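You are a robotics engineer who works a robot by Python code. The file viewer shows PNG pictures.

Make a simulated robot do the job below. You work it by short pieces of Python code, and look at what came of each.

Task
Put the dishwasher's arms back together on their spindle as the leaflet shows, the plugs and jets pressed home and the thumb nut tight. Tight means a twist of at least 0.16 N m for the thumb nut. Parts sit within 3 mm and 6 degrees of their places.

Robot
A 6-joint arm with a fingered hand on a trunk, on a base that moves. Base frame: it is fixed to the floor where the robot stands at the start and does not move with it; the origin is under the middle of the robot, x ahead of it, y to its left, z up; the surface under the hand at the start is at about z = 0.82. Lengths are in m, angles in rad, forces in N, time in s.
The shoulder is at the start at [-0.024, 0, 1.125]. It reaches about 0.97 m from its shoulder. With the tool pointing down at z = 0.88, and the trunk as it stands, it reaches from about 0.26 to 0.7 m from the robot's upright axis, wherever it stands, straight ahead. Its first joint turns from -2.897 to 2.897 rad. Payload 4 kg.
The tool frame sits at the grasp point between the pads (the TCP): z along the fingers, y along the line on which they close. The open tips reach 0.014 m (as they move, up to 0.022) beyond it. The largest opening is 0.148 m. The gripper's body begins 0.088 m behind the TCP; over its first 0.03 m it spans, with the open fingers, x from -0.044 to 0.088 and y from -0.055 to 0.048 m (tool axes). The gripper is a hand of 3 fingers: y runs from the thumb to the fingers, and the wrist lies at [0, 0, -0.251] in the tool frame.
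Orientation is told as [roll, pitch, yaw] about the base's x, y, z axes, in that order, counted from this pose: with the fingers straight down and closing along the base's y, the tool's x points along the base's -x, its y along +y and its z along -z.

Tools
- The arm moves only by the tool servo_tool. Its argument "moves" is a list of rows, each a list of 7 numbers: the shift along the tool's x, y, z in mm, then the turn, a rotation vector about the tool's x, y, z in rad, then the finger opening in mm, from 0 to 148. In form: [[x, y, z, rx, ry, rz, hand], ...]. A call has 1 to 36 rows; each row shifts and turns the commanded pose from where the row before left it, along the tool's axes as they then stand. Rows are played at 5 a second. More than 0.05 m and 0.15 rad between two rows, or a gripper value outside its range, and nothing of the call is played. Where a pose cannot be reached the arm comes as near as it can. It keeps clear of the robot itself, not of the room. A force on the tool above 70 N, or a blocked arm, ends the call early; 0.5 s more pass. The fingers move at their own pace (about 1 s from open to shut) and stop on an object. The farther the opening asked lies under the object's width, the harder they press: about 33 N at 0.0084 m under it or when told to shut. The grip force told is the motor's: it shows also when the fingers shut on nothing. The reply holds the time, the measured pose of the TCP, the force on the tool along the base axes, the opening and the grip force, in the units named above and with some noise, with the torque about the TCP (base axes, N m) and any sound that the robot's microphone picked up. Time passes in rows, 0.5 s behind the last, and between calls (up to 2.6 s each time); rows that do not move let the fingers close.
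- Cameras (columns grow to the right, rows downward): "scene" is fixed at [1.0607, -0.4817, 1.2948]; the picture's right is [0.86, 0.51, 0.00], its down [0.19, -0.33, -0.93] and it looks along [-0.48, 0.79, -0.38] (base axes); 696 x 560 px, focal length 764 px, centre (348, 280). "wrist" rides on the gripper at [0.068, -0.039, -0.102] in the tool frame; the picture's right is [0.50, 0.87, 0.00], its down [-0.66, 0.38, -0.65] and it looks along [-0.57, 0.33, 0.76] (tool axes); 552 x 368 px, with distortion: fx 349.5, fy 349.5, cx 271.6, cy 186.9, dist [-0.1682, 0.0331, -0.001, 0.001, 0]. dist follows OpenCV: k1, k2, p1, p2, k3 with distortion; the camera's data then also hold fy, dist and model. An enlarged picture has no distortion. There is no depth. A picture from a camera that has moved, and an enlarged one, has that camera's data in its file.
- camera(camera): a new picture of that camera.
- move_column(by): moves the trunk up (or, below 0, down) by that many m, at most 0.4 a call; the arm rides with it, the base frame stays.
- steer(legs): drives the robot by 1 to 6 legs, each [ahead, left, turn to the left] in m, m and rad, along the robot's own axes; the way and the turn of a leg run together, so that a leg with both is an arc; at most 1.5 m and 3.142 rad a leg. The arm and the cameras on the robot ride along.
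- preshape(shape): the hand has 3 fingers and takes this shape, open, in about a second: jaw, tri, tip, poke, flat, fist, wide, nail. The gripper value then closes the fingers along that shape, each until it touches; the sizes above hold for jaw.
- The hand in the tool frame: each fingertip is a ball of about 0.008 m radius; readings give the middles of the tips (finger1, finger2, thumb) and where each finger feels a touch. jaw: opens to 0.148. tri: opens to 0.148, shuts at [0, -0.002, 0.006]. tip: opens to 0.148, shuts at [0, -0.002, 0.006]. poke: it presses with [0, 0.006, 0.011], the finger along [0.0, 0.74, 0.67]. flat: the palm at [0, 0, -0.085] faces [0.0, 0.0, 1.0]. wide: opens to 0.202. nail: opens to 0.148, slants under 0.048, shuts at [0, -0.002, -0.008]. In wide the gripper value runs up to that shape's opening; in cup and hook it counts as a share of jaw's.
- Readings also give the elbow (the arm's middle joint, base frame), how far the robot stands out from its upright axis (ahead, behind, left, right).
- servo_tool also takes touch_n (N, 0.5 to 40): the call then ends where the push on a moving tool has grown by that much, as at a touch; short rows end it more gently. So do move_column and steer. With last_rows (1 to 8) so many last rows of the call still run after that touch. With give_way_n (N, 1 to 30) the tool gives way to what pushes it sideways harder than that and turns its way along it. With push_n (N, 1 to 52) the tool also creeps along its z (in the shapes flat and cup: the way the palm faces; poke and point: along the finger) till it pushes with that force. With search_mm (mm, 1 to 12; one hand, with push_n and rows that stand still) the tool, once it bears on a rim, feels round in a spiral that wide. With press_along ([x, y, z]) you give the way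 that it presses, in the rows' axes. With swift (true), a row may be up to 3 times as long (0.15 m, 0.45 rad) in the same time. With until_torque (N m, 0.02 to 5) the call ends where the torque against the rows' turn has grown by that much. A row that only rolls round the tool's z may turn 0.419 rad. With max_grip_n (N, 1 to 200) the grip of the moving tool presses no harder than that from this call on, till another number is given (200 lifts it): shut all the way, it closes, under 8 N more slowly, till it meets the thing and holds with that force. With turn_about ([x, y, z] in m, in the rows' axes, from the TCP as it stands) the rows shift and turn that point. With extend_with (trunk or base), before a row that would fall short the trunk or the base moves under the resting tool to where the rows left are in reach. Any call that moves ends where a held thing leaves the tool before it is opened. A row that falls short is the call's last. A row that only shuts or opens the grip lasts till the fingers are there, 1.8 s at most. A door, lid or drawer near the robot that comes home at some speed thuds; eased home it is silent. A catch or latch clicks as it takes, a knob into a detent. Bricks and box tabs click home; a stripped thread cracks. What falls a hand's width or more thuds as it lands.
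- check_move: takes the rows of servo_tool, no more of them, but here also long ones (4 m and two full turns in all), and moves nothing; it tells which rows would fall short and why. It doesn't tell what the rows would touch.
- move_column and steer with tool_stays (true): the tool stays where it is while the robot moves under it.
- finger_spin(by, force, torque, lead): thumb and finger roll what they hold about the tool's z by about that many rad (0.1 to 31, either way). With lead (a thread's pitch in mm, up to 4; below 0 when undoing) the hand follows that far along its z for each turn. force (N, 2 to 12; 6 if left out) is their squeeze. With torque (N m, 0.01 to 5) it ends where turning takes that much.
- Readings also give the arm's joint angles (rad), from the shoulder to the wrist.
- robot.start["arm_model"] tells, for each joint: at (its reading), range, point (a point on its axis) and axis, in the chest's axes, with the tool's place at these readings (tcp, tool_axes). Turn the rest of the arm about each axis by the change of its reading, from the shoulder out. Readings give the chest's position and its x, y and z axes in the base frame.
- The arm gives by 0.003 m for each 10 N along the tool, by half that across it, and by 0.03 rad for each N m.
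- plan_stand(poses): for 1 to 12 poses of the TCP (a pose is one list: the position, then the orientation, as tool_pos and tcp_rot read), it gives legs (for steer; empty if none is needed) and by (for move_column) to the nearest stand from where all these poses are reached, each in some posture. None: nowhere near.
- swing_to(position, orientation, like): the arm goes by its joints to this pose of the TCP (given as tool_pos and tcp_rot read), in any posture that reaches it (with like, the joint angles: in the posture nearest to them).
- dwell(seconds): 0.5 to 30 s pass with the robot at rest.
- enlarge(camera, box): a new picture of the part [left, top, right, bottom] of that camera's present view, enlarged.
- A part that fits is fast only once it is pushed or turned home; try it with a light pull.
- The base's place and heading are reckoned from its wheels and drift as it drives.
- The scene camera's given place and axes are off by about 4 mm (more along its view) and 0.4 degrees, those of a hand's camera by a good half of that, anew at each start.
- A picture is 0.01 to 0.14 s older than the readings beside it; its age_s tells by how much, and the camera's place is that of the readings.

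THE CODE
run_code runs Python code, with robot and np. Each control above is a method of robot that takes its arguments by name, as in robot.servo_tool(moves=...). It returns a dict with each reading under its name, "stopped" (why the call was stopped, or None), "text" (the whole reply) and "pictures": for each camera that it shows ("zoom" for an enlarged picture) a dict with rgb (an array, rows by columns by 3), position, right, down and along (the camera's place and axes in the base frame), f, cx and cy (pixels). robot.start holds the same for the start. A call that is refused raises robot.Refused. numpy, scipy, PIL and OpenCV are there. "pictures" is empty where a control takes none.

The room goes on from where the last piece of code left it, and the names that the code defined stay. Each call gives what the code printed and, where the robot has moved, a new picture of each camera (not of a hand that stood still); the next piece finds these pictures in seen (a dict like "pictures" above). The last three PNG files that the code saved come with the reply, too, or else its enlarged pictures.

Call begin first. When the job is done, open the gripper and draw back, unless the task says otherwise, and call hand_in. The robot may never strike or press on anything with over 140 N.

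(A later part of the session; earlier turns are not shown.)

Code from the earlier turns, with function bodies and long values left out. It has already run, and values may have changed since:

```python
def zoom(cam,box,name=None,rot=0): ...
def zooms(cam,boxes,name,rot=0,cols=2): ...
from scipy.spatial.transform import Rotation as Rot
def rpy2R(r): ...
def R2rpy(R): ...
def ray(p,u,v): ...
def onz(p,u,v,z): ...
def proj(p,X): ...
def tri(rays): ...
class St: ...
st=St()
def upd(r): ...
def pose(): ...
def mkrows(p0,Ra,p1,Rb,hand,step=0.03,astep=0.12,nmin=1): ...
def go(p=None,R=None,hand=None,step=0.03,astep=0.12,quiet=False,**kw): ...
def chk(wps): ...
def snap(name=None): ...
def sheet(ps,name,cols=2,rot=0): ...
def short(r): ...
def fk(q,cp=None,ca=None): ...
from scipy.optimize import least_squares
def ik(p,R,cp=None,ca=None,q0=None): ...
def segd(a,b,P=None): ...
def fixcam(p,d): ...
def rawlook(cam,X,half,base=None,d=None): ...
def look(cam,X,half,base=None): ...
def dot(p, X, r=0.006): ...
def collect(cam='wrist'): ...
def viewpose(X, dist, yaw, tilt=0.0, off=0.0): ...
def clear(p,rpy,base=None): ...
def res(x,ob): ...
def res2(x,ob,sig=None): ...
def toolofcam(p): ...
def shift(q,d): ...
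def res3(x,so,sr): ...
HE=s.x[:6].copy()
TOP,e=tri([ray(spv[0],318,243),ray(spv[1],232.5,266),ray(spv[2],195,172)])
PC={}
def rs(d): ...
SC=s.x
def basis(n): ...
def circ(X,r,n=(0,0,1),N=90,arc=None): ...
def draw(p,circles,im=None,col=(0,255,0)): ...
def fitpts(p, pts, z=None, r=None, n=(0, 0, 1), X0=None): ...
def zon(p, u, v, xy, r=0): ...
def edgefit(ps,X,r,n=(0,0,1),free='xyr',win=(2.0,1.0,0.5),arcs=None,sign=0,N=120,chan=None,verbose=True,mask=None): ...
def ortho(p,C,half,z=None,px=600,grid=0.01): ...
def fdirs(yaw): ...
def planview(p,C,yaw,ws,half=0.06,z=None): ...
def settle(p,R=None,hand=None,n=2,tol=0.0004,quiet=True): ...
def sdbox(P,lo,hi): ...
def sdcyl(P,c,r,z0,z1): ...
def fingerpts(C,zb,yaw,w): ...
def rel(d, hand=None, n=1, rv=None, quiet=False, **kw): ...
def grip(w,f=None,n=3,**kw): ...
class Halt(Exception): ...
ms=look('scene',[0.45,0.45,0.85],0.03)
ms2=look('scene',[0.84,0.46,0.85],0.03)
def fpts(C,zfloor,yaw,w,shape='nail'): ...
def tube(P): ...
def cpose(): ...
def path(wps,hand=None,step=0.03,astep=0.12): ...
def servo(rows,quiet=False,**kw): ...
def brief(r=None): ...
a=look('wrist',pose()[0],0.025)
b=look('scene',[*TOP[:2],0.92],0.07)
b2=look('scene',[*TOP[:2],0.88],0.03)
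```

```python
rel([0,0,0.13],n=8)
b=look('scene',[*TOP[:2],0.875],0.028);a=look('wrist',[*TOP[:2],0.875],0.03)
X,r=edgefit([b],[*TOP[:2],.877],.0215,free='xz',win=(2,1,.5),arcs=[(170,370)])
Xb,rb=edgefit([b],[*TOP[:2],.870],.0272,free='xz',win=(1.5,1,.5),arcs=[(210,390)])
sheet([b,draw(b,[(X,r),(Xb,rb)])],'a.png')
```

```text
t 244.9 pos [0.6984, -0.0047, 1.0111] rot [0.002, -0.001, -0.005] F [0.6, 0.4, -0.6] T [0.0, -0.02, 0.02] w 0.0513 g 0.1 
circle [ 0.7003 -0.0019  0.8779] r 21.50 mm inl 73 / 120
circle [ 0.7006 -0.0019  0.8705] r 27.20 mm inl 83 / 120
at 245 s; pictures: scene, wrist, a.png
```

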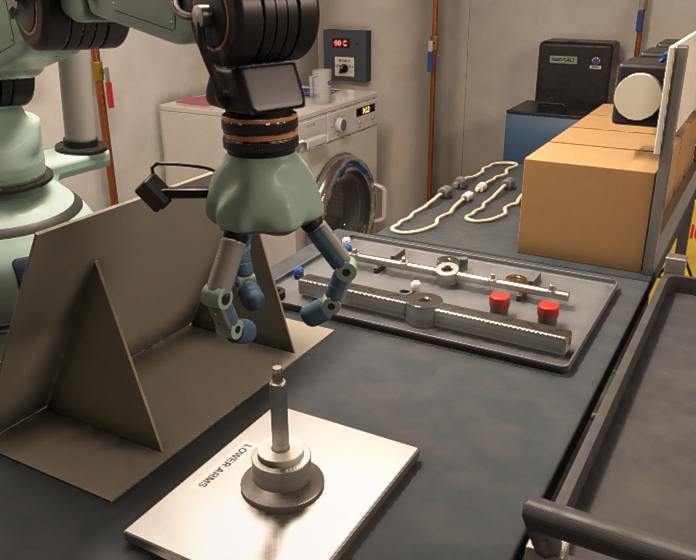

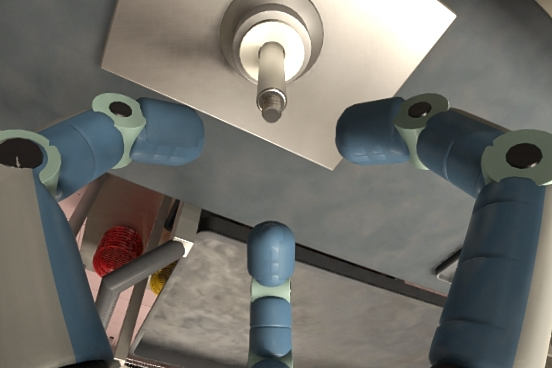

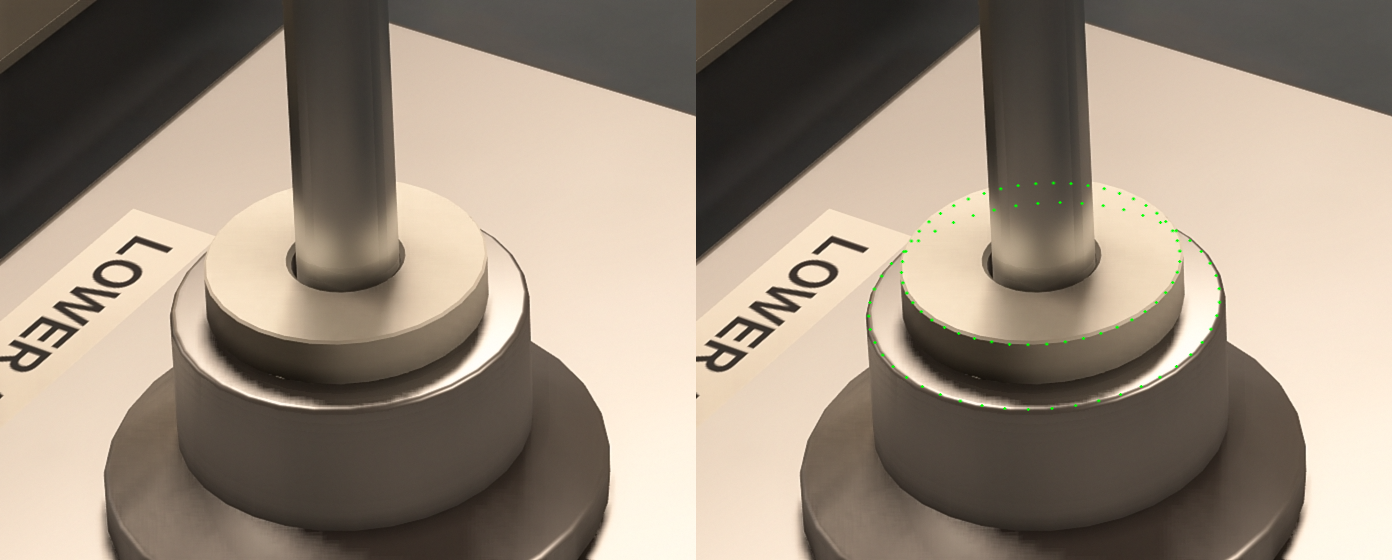

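```python
servo(path([([0.70,0.2,1.02],[0,0,0.5]),([0.66,0.38,1.0],[0,0,1.05])]),quiet=True)
upd(robot.preshape(shape='tip'));st.cmd=None;st.hand=148
go([0.645,0.39,0.98],[0,0,1.05]);upd(robot.dwell(seconds=.5))
Wf=fixcam(snap(),HE);Sf=fixcam(robot.camera(camera='scene')['pictures']['scene'],SC)
HB=onz(Sf,424,298,.861);print(HB)
a=look('wrist',HB,0.035);b=look('scene',HB,0.03)
sheet([a,b],'a.png')
```

```text
t 249.8 pos [0.6437, 0.3874, 0.9805] rot [-0.004, 0.0, 1.049] F [0.2, -0.2, 0.3] T [0.0, -0.02, -0.01] w 0.1468 g 0.0 
[0.6503 0.4157 0.861 ]
at 250 s; pictures: scene, wrist, a.png
```

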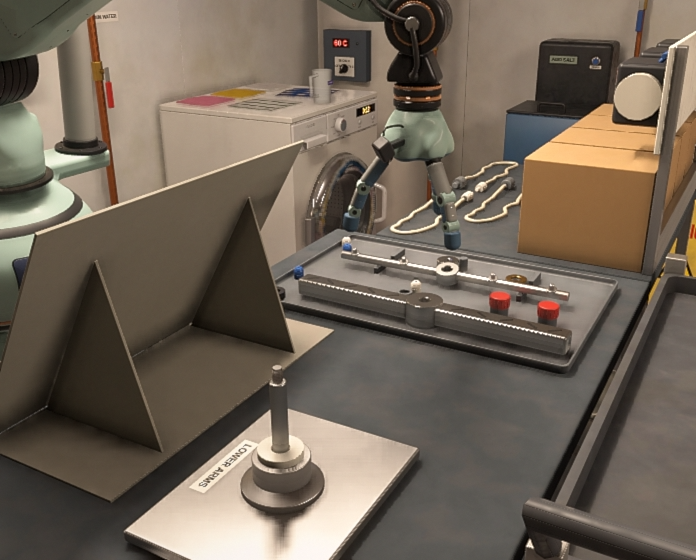

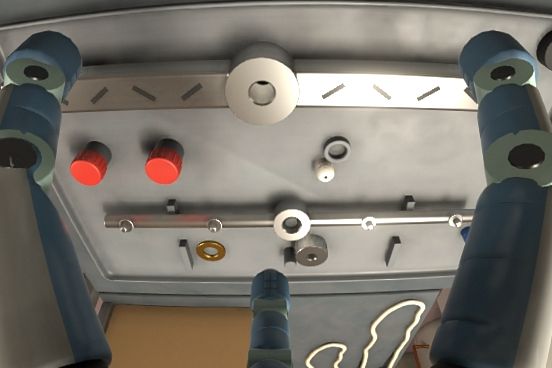

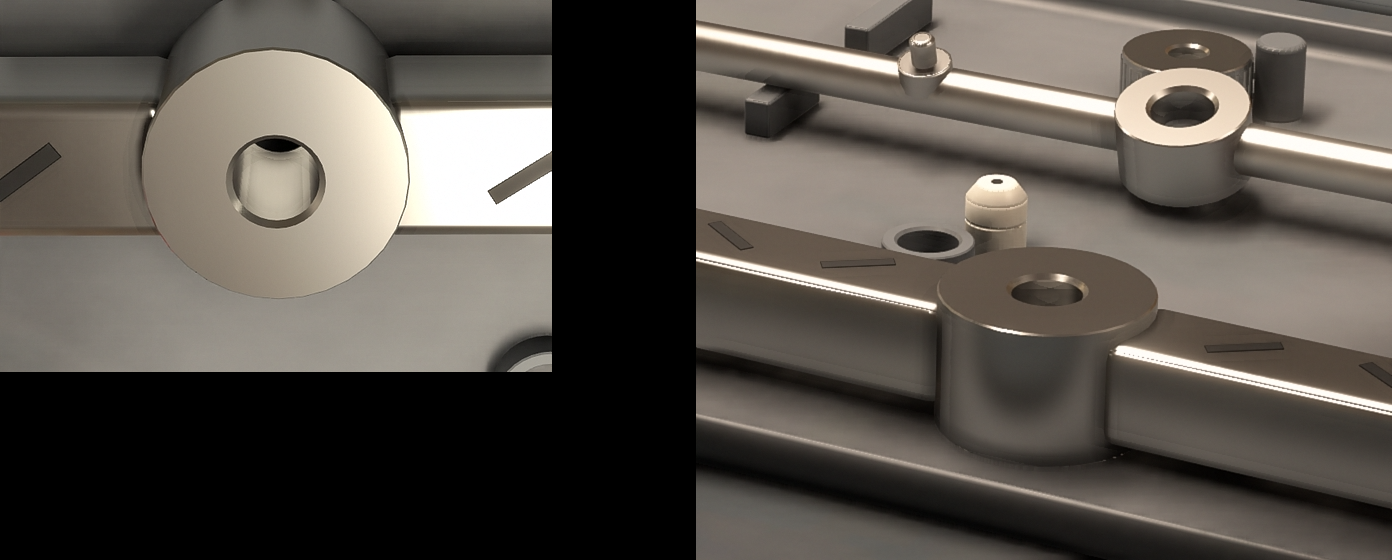

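```python
HB,e=tri([ray(a,275.5,181),ray(b,351.5,290)]);print(HB,e)
HB,rh=edgefit([a,b],HB,.0255,free='xyzr');_,rhi=edgefit([a,b],HB,.0095,free='xyzr',win=(1,.5))
print('hub bottom',zon(b,351,464,HB,rh))
for z in (HB[2]-.004,):
    print([onz(a,u,v,z) for u,v in[(5,235),(548,234),(5,100),(548,100)]])
aL=look('wrist',HB+[0.13,0,0],0.03);aR=look('wrist',HB+[-0.13,0,0],0.03)
sheet([ortho(Wf,HB,0.2,HB[2]-.004,px=1100,grid=0.02)[0][400:700],draw(b,[(HB,rh)])],'a.png',1)
print('ends',onz(ms,252,311,HB[2]-.004),onz(ms,291,294,HB[2]-.004),onz(ms2,342,376,HB[2]-.004),onz(ms2,375,331,HB[2]-.004))
```

```text
[0.6513 0.4147 0.8589] [0.44, 0.44]
circle [0.6511 0.4148 0.8591] r 25.64 mm inl 106 / 240
circle [0.651  0.4145 0.8594] r 9.64 mm inl 138 / 240
hub bottom 0.8259973832336018
[array([0.7062, 0.4281, 0.8551]), array([0.596 , 0.4276, 0.8551]), array([0.7018, 0.4001, 0.8551]), array([0.5995, 0.3998, 0.8551])]
ends [0.4468 0.4095 0.8551] [0.449  0.4242 0.8551] [0.855  0.4015 0.8551] [0.8551 0.4266 0.8551]
at 250 s; pictures: a.png
```

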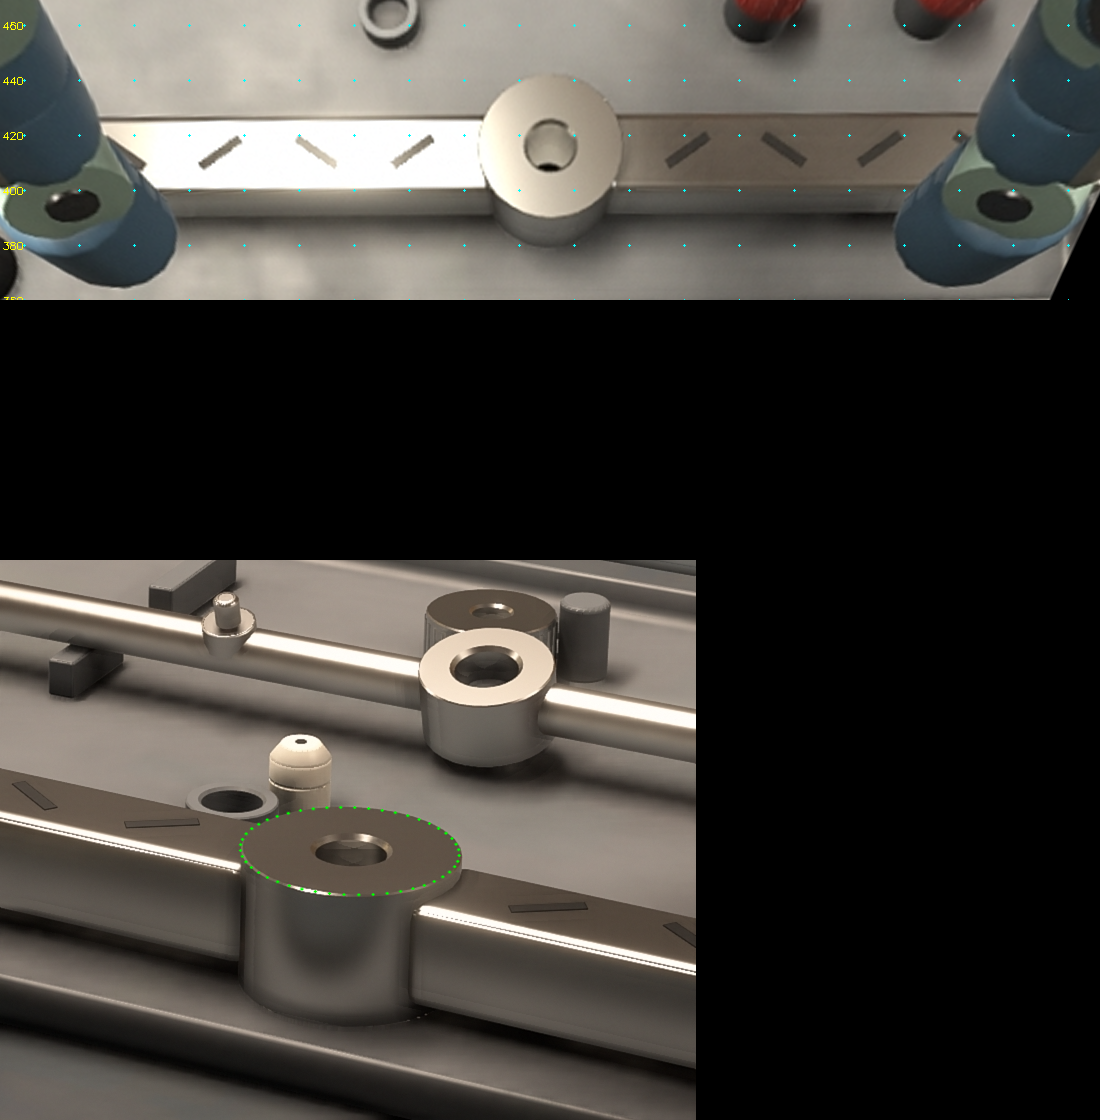

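```python
def fine(p,R=None,n=2,tol=0.0007,**kw):
    # short corrections from the measured pose
    p=np.array(p,float)
    for i in range(n):
        q,Qm=pose();rv=np.zeros(3) if R is None else Rot.from_matrix((np.array(R) if np.ndim(R)==2 else rpy2R(R))@Qm.T).as_rotvec()
        if np.linalg.norm(p-q)<tol and np.linalg.norm(rv)<0.004: break
        g=1.0 if i==0 else 0.7
        rel(g*(p-q),n=max(2,int(np.linalg.norm(p-q)/0.01)+1),rv=g*rv,quiet=True,**kw)
    brief()
G=HB+[0,-0.007,0];yw=np.pi/3+0.004
go([G[0],G[1],0.90],[0,0,yw],hand=86,quiet=True);fine([G[0],G[1],0.885],[0,0,yw])
a=look('wrist',HB,0.04);X,r=edgefit([a],HB,rh,free='xy');G=X+[0,-0.007,0]
r=rel([G[0]-pose()[0][0],G[1]-pose()[0][1],0.852-pose()[0][2]],n=10,touch_n=3);print(r['fingertips'])
a=look('wrist',HB,0.05);b=look('scene',HB,0.04)
sheet([a,b],'a.png')
```

```text
t 253.0 pos [0.6521, 0.4086, 0.8868] rot [0.004, -0.001, 1.055] F [0.4, -0.7, -0.2] T [0.01, 0.0, -0.02] w 0.0855 g 0.1 
circle [0.6516 0.4138 0.8591] r 25.64 mm inl 66 / 120
t 255.3 pos [0.6518, 0.4069, 0.8518] rot [0.006, -0.001, 1.055] F [0.0, -0.1, -0.1] T [0.04, -0.01, -0.01] w 0.0855 g 0.0 
[[0.0436, 0.0249, 0.0055], [-0.0442, 0.0254, 0.0071], [0.0, -0.0507, 0.0064]]
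at 255 s; pictures: scene, wrist, a.png
```

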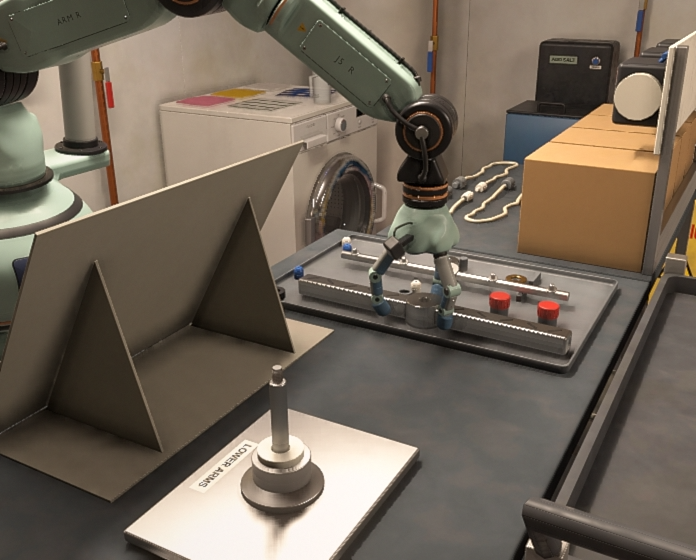

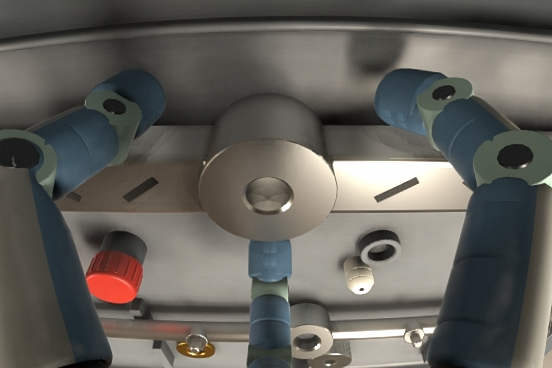

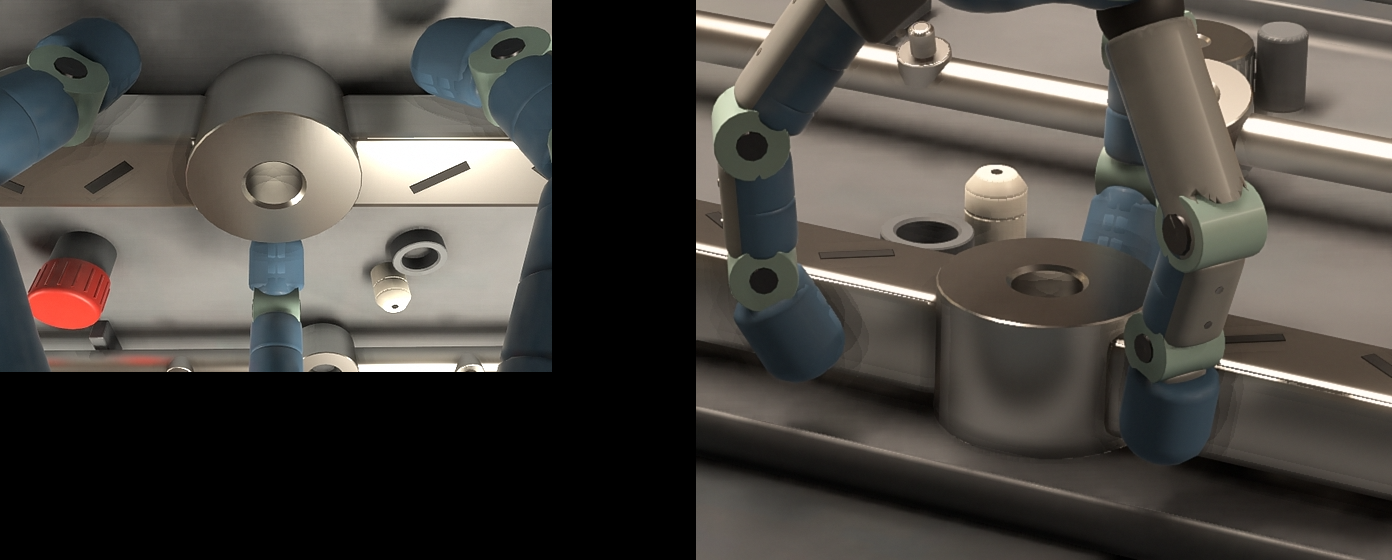

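```python
r=grip(0,7,n=10);print(r['fingertips'])
r=grip(0,25,n=5);print(r['fingertips'])
a0=look('wrist',HB,0.05)
r=rel([0,0,0.012],n=5)
r=upd(robot.dwell(seconds=2));brief()
a=look('wrist',HB+[0,0,.012],0.05);b=look('scene',HB,0.2)
sheet([a0,a,b],'a.png')
```

```text
t 259.3 pos [0.6515, 0.4069, 0.8517] rot [0.006, -0.001, 1.055] F [0.19, -0.13, -0.02] T [0.02, 0.03, 0.03] w 0.0431 g 7.3 
    touch : [[0.016, 0.0117, 0.0064], [-0.0303, 0.0157, 0.0062], [-0.0017, -0.0214, 0.0062]]
[[0.0217, 0.012, 0.0053], [-0.0351, 0.0202, 0.0062], [0.0006, -0.0261, 0.0061]]
t 260.4 pos [0.6506, 0.4078, 0.8516] rot [0.006, -0.001, 1.055] F [-0.11, -0.64, -0.1] T [0.02, 0.05, 0.0] w 0.0433 g 24.6 
    touch : [[0.0147, 0.0114, 0.0047], [-0.0302, 0.0173, 0.0056], [-0.001, -0.0202, 0.0056]]
[[0.0195, 0.0117, 0.0051], [-0.0351, 0.0202, 0.0062], [-0.0004, -0.0241, 0.0054]]
t 261.9 pos [0.6508, 0.4062, 0.8629] rot [0.004, 0.001, 1.055] F [-0.9, 0.7, -4.1] T [-0.04, 0.0, 0.0] w 0.0433 g 25.3 
    touch : [[0.0157, 0.0113, 0.0051], [-0.032, 0.0164, 0.0063], [-0.0014, -0.021, 0.0045]]
t 263.9 pos [0.6507, 0.4062, 0.8629] rot [0.004, 0.001, 1.055] F [-0.14, 0.16, -4.22] T [-0.04, 0.01, 0.0] w 0.0433 g 25.2 
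    touch : [[0.0147, 0.0111, 0.0042], [-0.0311, 0.017, 0.0058], [-0.0006, -0.0202, 0.0049]]
at 264 s; pictures: scene, wrist, a.png
```

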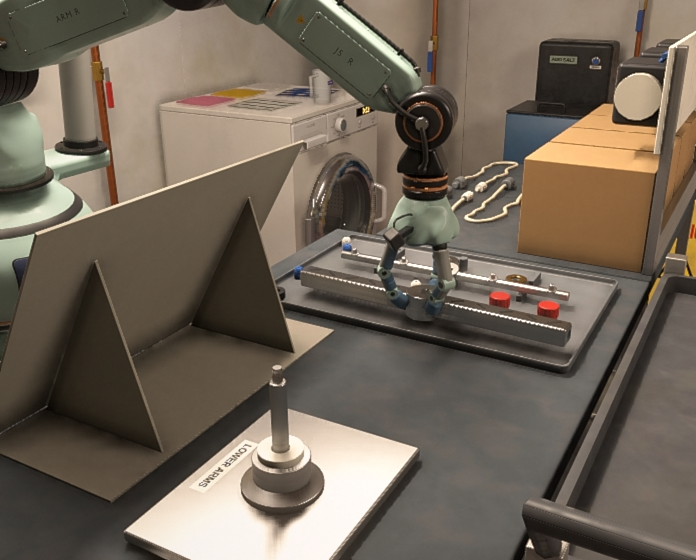

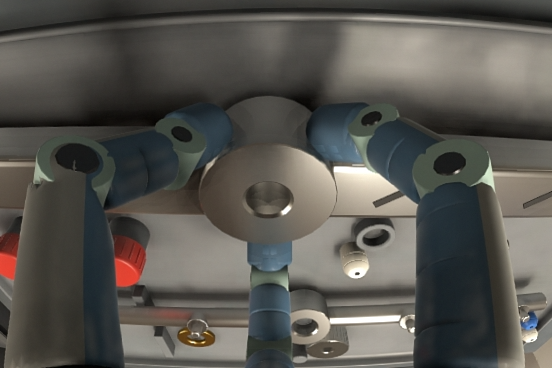

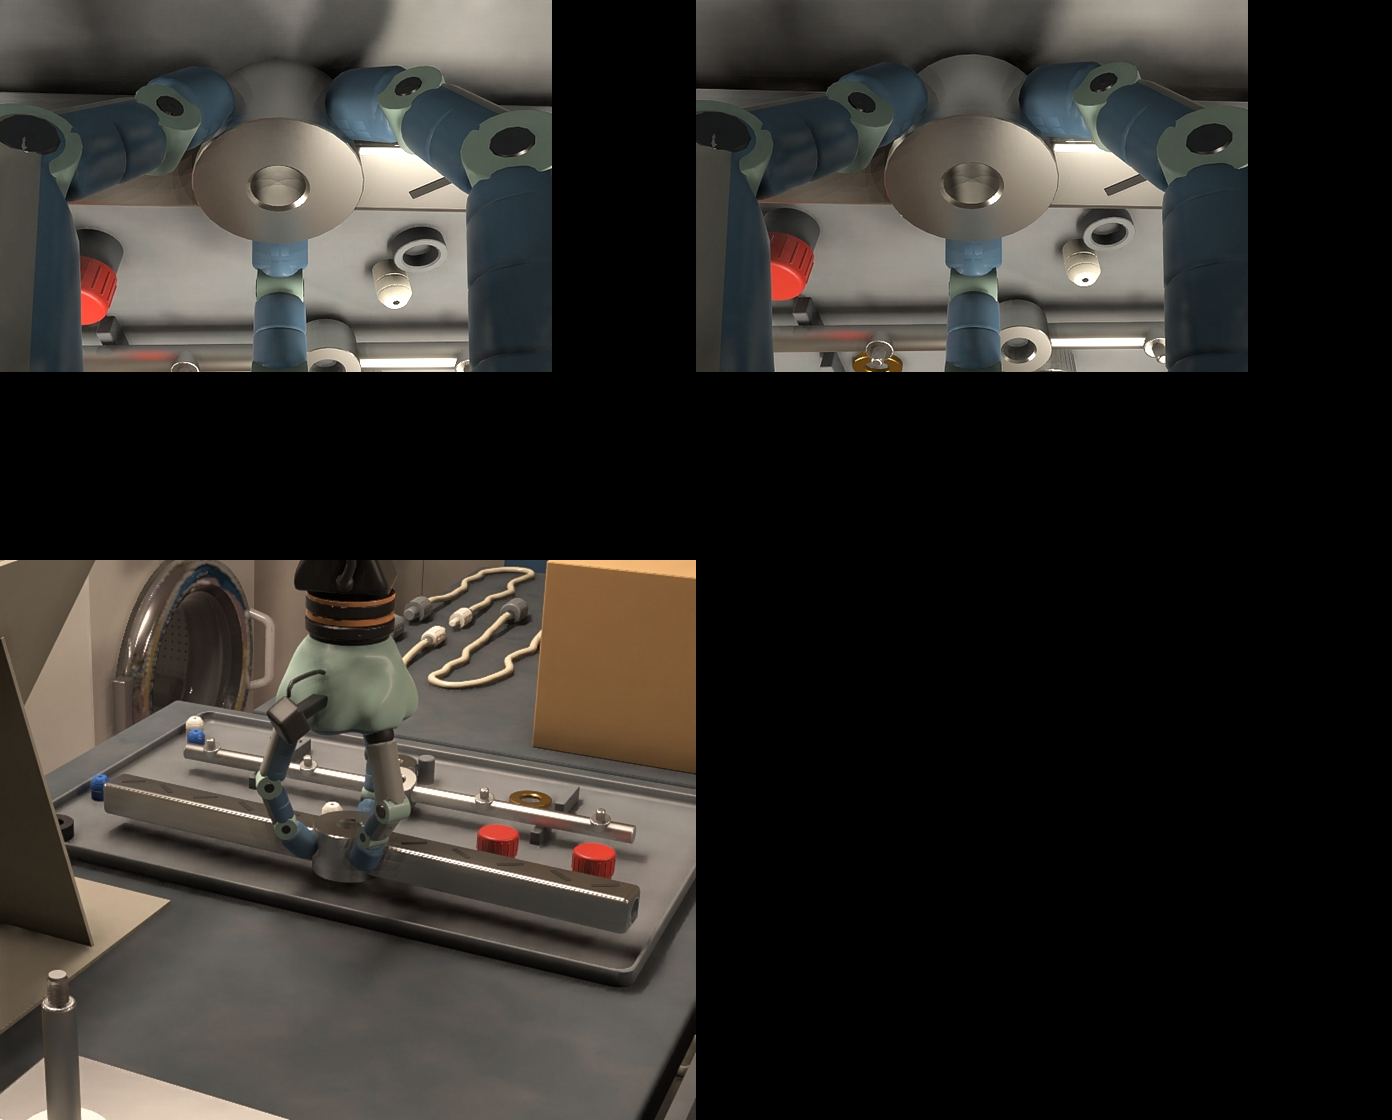

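```python
PH=np.arctan2(*((PC['++']-PC['+-'])+(PC['-+']-PC['--']))[[1,0]]);PH2=np.arctan2(*((PC['++']-PC['-+'])+(PC['+-']-PC['--']))[[1,0]]);print('plate heading',PH-np.pi/2,PH2)
rel([0,0,0.05],n=6,quiet=True)
go([0.675,0.44,0.93],None,step=0.012,quiet=True)
yw2=-np.pi/6+0.02
go([0.69,0.44,0.96],[0,0,yw2],astep=0.06)
servo(path([([0.70,0.36,1.015],None),([0.695,0.0,1.015],None)],step=0.018));upd(robot.dwell(seconds=.5))
tp,tR=pose();Hc=tp+tR@np.array([-0.008,0.0046,-0.007])
a=look('wrist',Hc,0.035);b=look('scene',Hc-[0,0,.03],0.045)
sheet([a,b],'a.png')
```

```text
plate heading 0.02742756005047786 0.016197821329583726
t 272.5 pos [0.6894, 0.4358, 0.9621] rot [0.008, 0.003, -0.504] F [-0.2, 0.4, -4.4] T [-0.02, 0.05, -0.02] w 0.043 g 24.6 
    touch : [[0.016, 0.0108, 0.0056], [-0.031, 0.0174, 0.0049], [-0.0005, -0.0203, 0.0042]]
t 278.4 pos [0.696, -0.0028, 1.0167] rot [0.002, 0.002, -0.51] F [-0.2, 0.2, -3.3] T [0.01, 0.03, 0.01] w 0.0428 g 25.3 
    touch : [[0.0149, 0.0108, 0.005], [-0.031, 0.0165, 0.0056], [-0.0007, -0.02, 0.0042]]
at 279 s; pictures: scene, wrist, a.png
```

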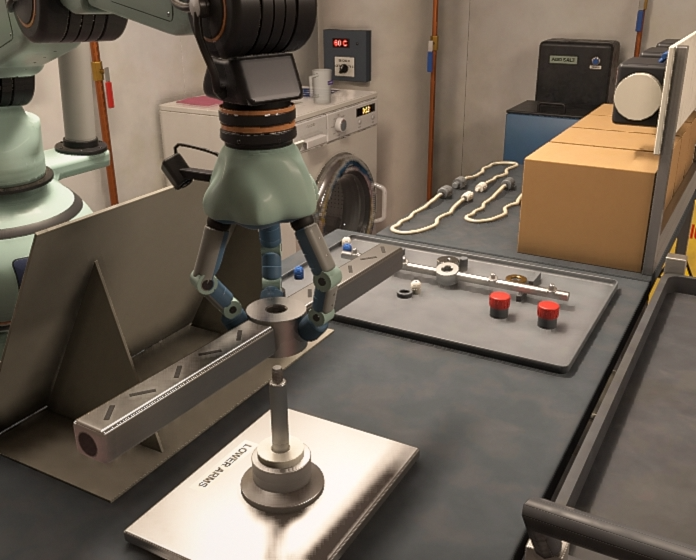

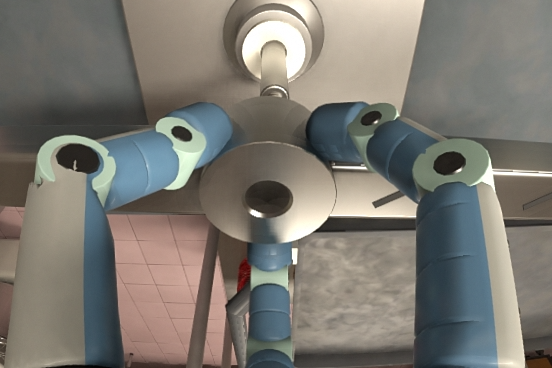

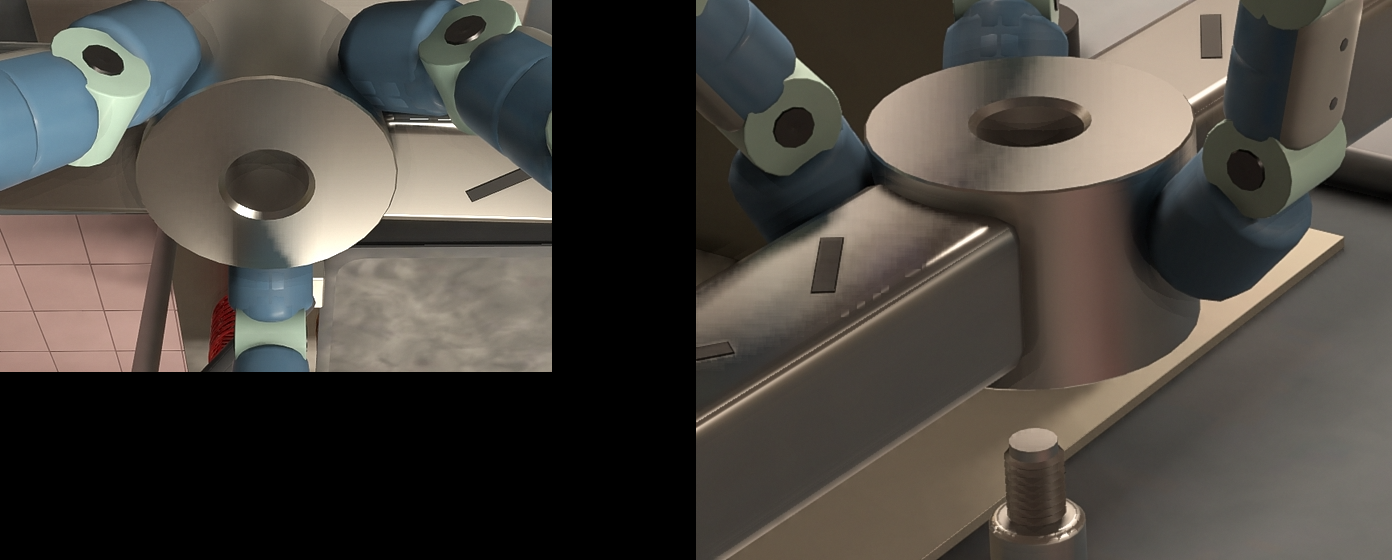

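```python
AX=np.array([0.7006,-0.0018])
def latoff(p,Xpart,Xax):
    # sideways offset (m) of part from axis as this picture sees it, and the direction it is measured along
    d=np.array(Xpart)-p['position'];n=np.array([d[1],-d[0]]);n/=np.linalg.norm(n)
    return n,(np.array(Xpart)[:2]-np.array(Xax)[:2])@n
def solveoff(ms):
    A=np.array([m[0] for m in ms]);b=np.array([m[1] for m in ms]);o=np.linalg.lstsq(A,b,rcond=None)[0];print('offset mm',o*1000,'lateral',b*1000);return o
Xw,_=edgefit([a],Hc,rhi,free='xy',win=(3,1.5,.5));Xs,_=edgefit([b],Hc,rhi,free='xz',win=(3,1.5,.5))
aw=look('wrist',[*AX,.878],0.03);Xa,_=edgefit([aw],[*AX,.878],.0217,free='xy',sign=-1)
off=solveoff([latoff(a,Xw,Xa),latoff(b,Xs,AX)])
e1=look('scene',Hc+[0.004,-0.2,-0.017],0.025);e2=look('scene',Hc+[-0.004,0.19,-0.017],0.025)
sheet([draw(a,[(Xw,rhi),(Xw,rh)]),draw(aw,[(Xa,.0217)]),draw(b,[(Xs,rhi),(Xs,rh)]),e1,e2],'a.png')
```

```text
circle [ 0.7055 -0.0047  1.0239] r 9.64 mm inl 91 / 120
circle [ 0.7051 -0.0028  1.0238] r 9.64 mm inl 18 / 120
circle [ 0.7003 -0.0016  0.878 ] r 21.70 mm inl 39 / 120
offset mm [ 6.0851 -3.0962] lateral [3.0932 3.0448]
at 279 s; pictures: a.png
```

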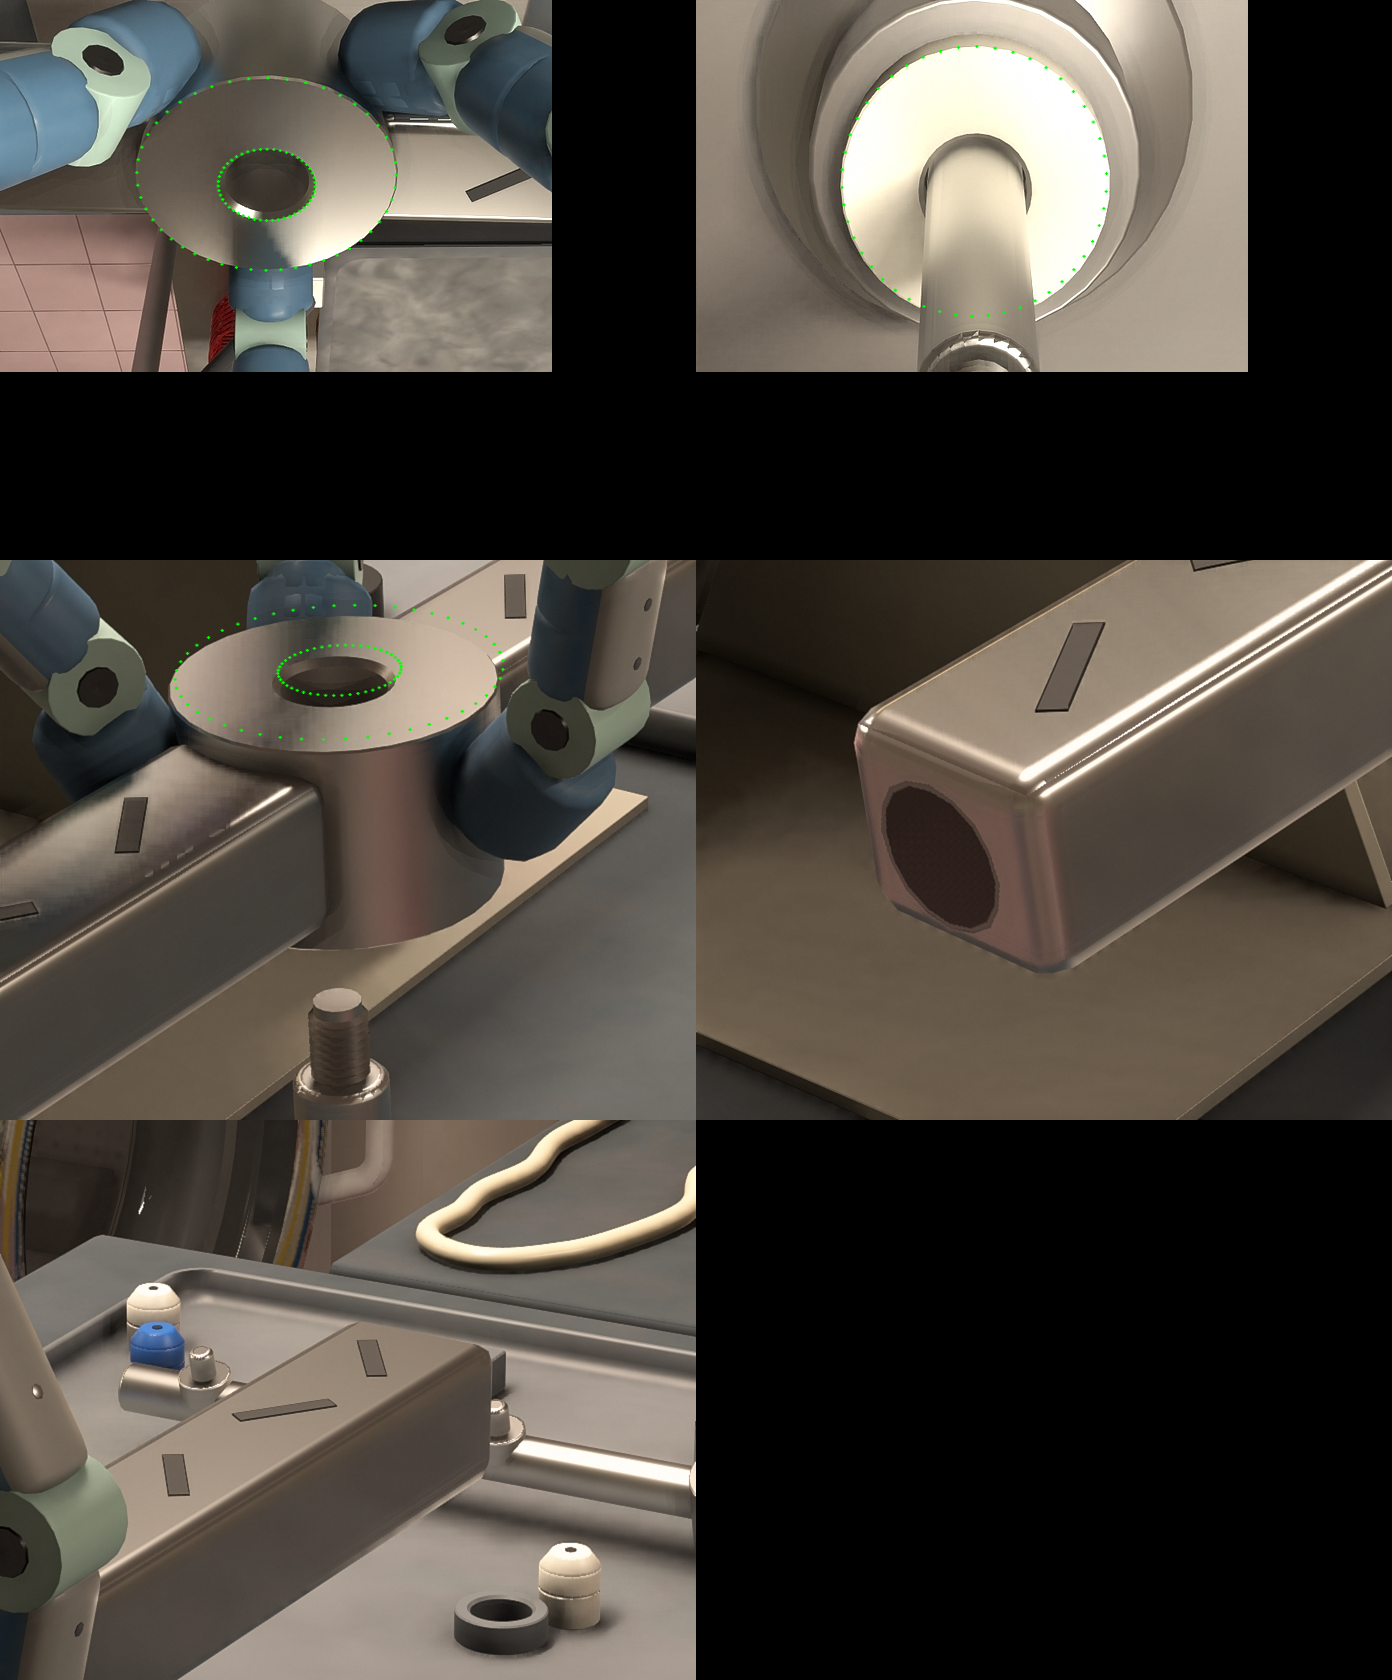

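```python
Xh,e=tri([ray(b,334,121),ray(a,267,184)]);print(Xh,e)
Xs,_=edgefit([b],Xh,rh,free='xz',win=(1.5,1,.5))
off=solveoff([latoff(a,Xw,Xa),latoff(b,Xs,AX)])
def armfit(C,p1,c1,p2,c2,dz=-0.0035):
    def f(x):
        d=np.array([-np.sin(x[0]),np.cos(x[0]),x[1]]);Cc=C+[0,0,x[3]]
        return np.r_[proj(p1,Cc-x[2]*d)-c1,proj(p2,Cc+x[2]*d)-c2]
    s=least_squares(f,[0,0,.18,dz],x_scale=1e-3);print('heading,tilt,L,dz',s.x,s.fun);return s.x
Cx=np.r_[AX+off,Xs[2]]
armfit(Cx,e1,(374.5,107),e2,(371.5,238))
Rp=rpy2R([0.006,-0.001,1.055]);print('normal by readings',pose()[1]@Rp.T@[0,0,1])
```

```text
[ 0.7057 -0.0047  1.0228] [0.27, 0.27]
circle [ 0.7054 -0.0047  1.0226] r 25.64 mm inl 68 / 120
offset mm [ 4.9175 -3.0956] lateral [3.0932 2.0987]
heading,tilt,L,dz [-0.0221 -0.0009  0.1846 -0.0039] [-0. -0.  0. -0.]
normal by readings [0.0037 0.0025 1.    ]
at 279 s; pictures: none, as the robot has not moved
```

```python
wl=fixcam(zoom('wrist',[0,150,150,250]),HE);wr=fixcam(zoom('wrist',[402,150,552,250]),HE)
sheet([wl,wr],'a.png')
print(onz(a,2,214.5,Xs[2]-.005),onz(a,440,218,Xs[2]-.005))
```

```text
[ 0.7207 -0.0629  1.0176] [0.7205 0.034  1.0176]
at 279 s; pictures: a.png
```

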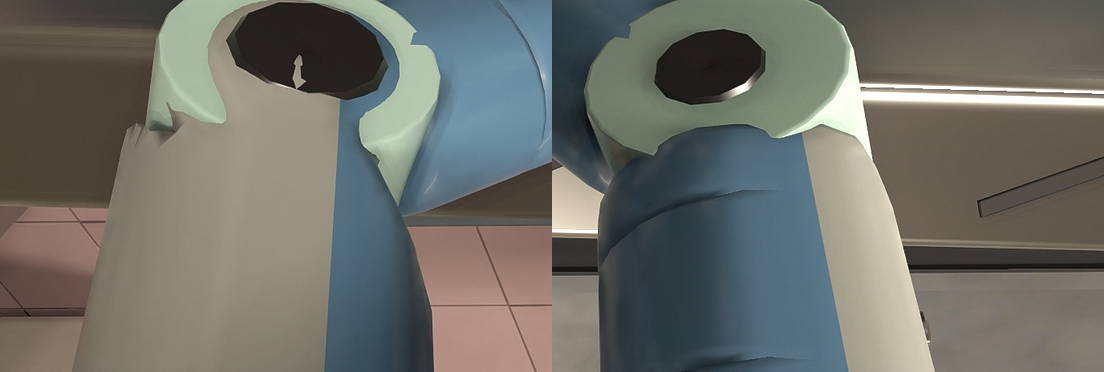

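```python
def f(x):
    d=np.array([-np.sin(x[0]),np.cos(x[0]),x[1]]);Cc=Cx+[0,0,x[3]]
    o=list(np.r_[proj(e1,Cc-x[2]*d)-(374.5,107),proj(e2,Cc+x[2]*d)-(371.5,238)]/6)
    for p,c in((wl,(60,207)),(wr,(545,250)),(a,(2,214.5)),(a,(440,218))):
        O,D=ray(p,*c);n=np.cross(D,d);n/=np.linalg.norm(n);o.append((Cc+[x[4],0,0]-O)@n*1000)
    return np.array(o)
s=least_squares(f,[0,0,.18,-.0035,.014],x_scale=1e-3);print(s.x,s.fun.round(2))
```

```text
[-0.0203 -0.0021  0.1849 -0.0038  0.0139] [-0.06 -0.01 -0.13  0.01  0.36 -0.11 -0.8   0.54]
at 279 s; pictures: none, as the robot has not moved
```

```python
HT=pose()[1].T@(Xh-pose()[0])
rel([-off[0],-off[1],-0.022],n=6,rv=[0,0,0.03])
def hubcheck(rin,rout,HT,zref=.878,rref=.0217,sgn=-1,name='a.png',half=0.035):
    tp,tR=pose();Hc=tp+tR@HT
    a=look('wrist',Hc,half);b=look('scene',Hc-[0,0,.012],half)
    Xw,_=edgefit([a],Hc,rin,free='xy',win=(1.2,.8,.5));Xs,_=edgefit([b],Hc,rout,free='xz',win=(2,1,.5))
    aw=look('wrist',[*AX,zref],0.03);Xa,_=edgefit([aw],[*AX,zref],rref,free='xy',sign=sgn)
    off=solveoff([latoff(a,Xw,Xa),latoff(b,Xs,AX)])
    sheet([draw(a,[(Xw,rin)]),draw(aw,[(Xa,rref)]),draw(b,[(Xs,rout)])],name)
    return off
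off=hubcheck(rhi,rh,HT)
```

```text
t 280.6 pos [0.6876, -0.0001, 0.993] rot [-0.002, 0.007, -0.472] F [0.7, 0.1, -4.8] T [0.0, 0.04, -0.03] w 0.0427 g 25.2 
    touch : [[0.0146, 0.011, 0.0057], [-0.0315, 0.0157, 0.0052], [-0.0014, -0.0199, 0.0046]]
circle [ 0.6993 -0.001   0.9989] r 9.64 mm inl 25 / 120
circle [ 0.6993 -0.0015  1.    ] r 25.64 mm inl 39 / 120
circle [ 0.7013 -0.0018  0.878 ] r 21.70 mm inl 38 / 120
offset mm [-1.6721  0.7956] lateral [-0.8504 -0.8589]
at 281 s; pictures: scene, wrist, a.png
```

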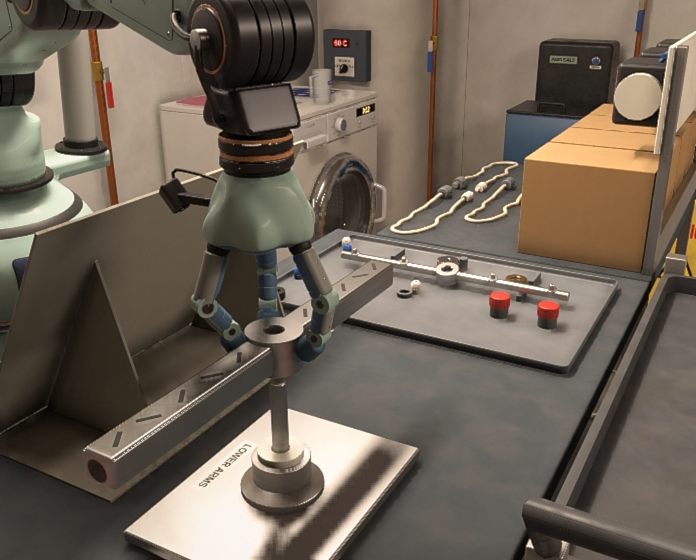

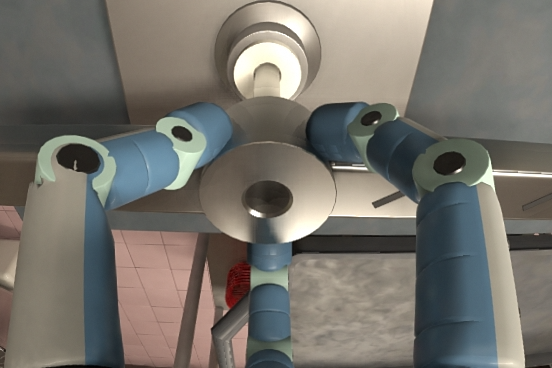

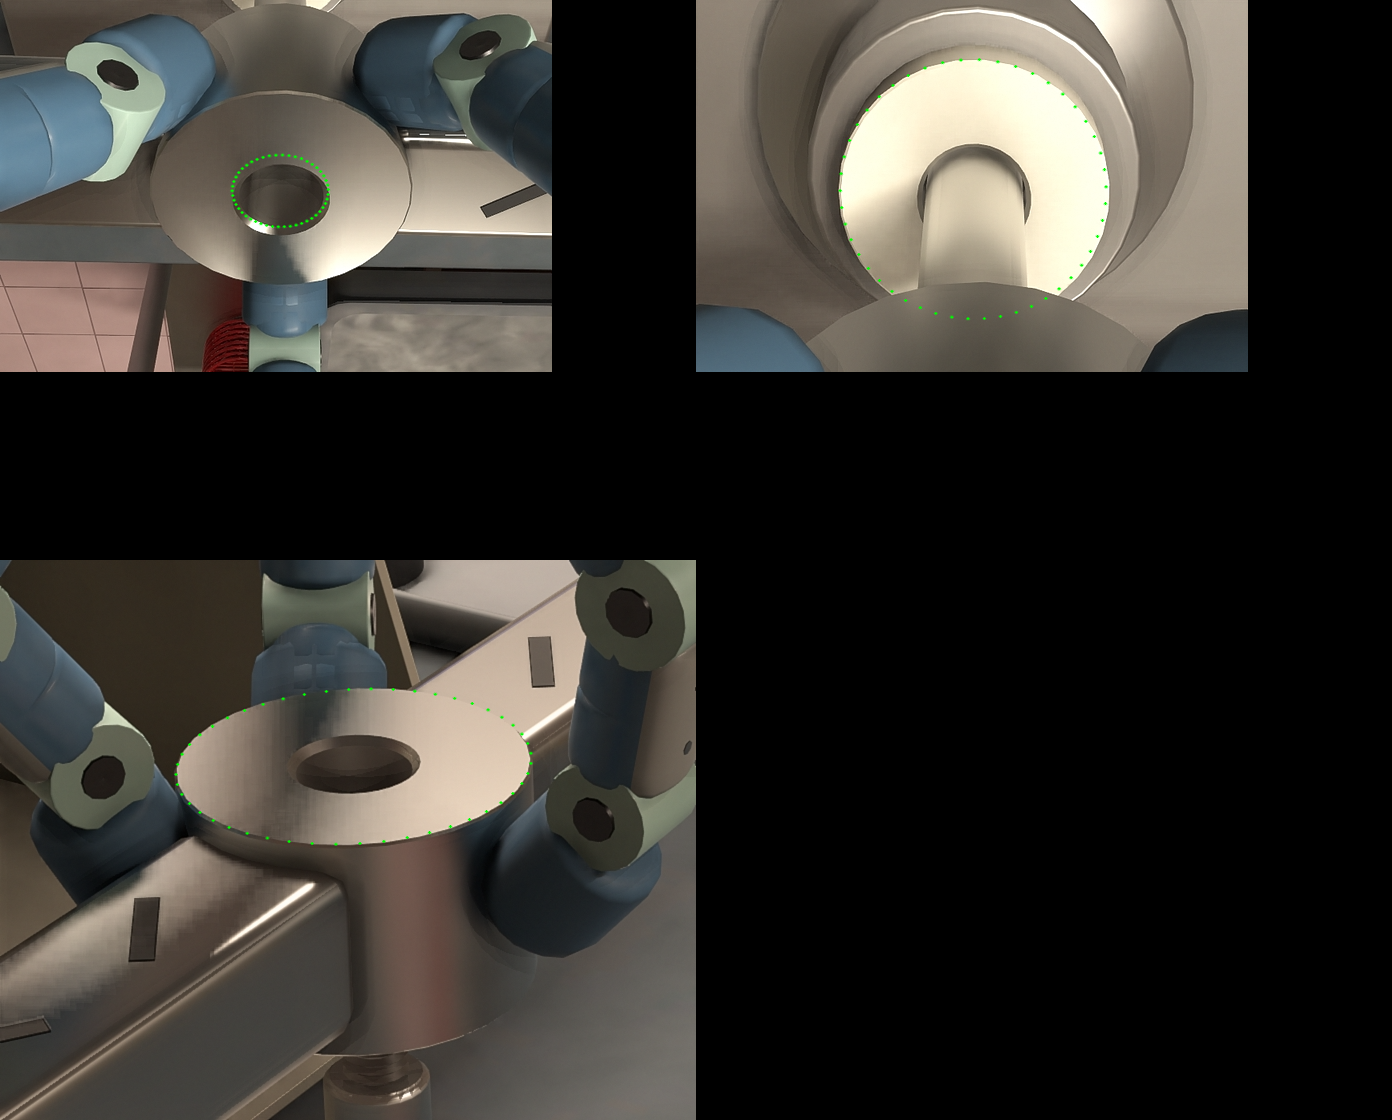

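```python
rel([0.0013,-0.0007,-0.010],n=5,touch_n=4)
tp,tR=pose();print('hub by readings',tp+tR@HT)
r=rel([0,0,-0.024],n=20,touch_n=5,give_way_n=1.5)
b=look('scene',pose()[0],0.035);a=look('wrist',pose()[0],0.035);sheet([a,b],'a.png')
```

```text
t 282.1 pos [0.6892, -0.0016, 0.9834] rot [-0.001, 0.004, -0.473] F [0.1, 1.3, -4.4] T [0.04, 0.07, 0.04] w 0.0427 g 24.9 
    touch : [[0.0154, 0.0111, 0.0043], [-0.0307, 0.016, 0.0057], [-0.001, -0.0201, 0.0047]]
hub by readings [ 0.6991 -0.0031  0.9893]
t 286.4 pos [0.6903, 0.0002, 0.9583] rot [-0.003, 0.008, -0.473] F [1.3, -0.2, -4.5] T [-0.02, 0.05, 0.02] w 0.0424 g 25.5 
    touch : [[0.016, 0.0106, 0.0051], [-0.031, 0.0174, 0.005], [-0.0007, -0.0206, 0.0047]]
at 286 s; pictures: scene, wrist, a.png
```

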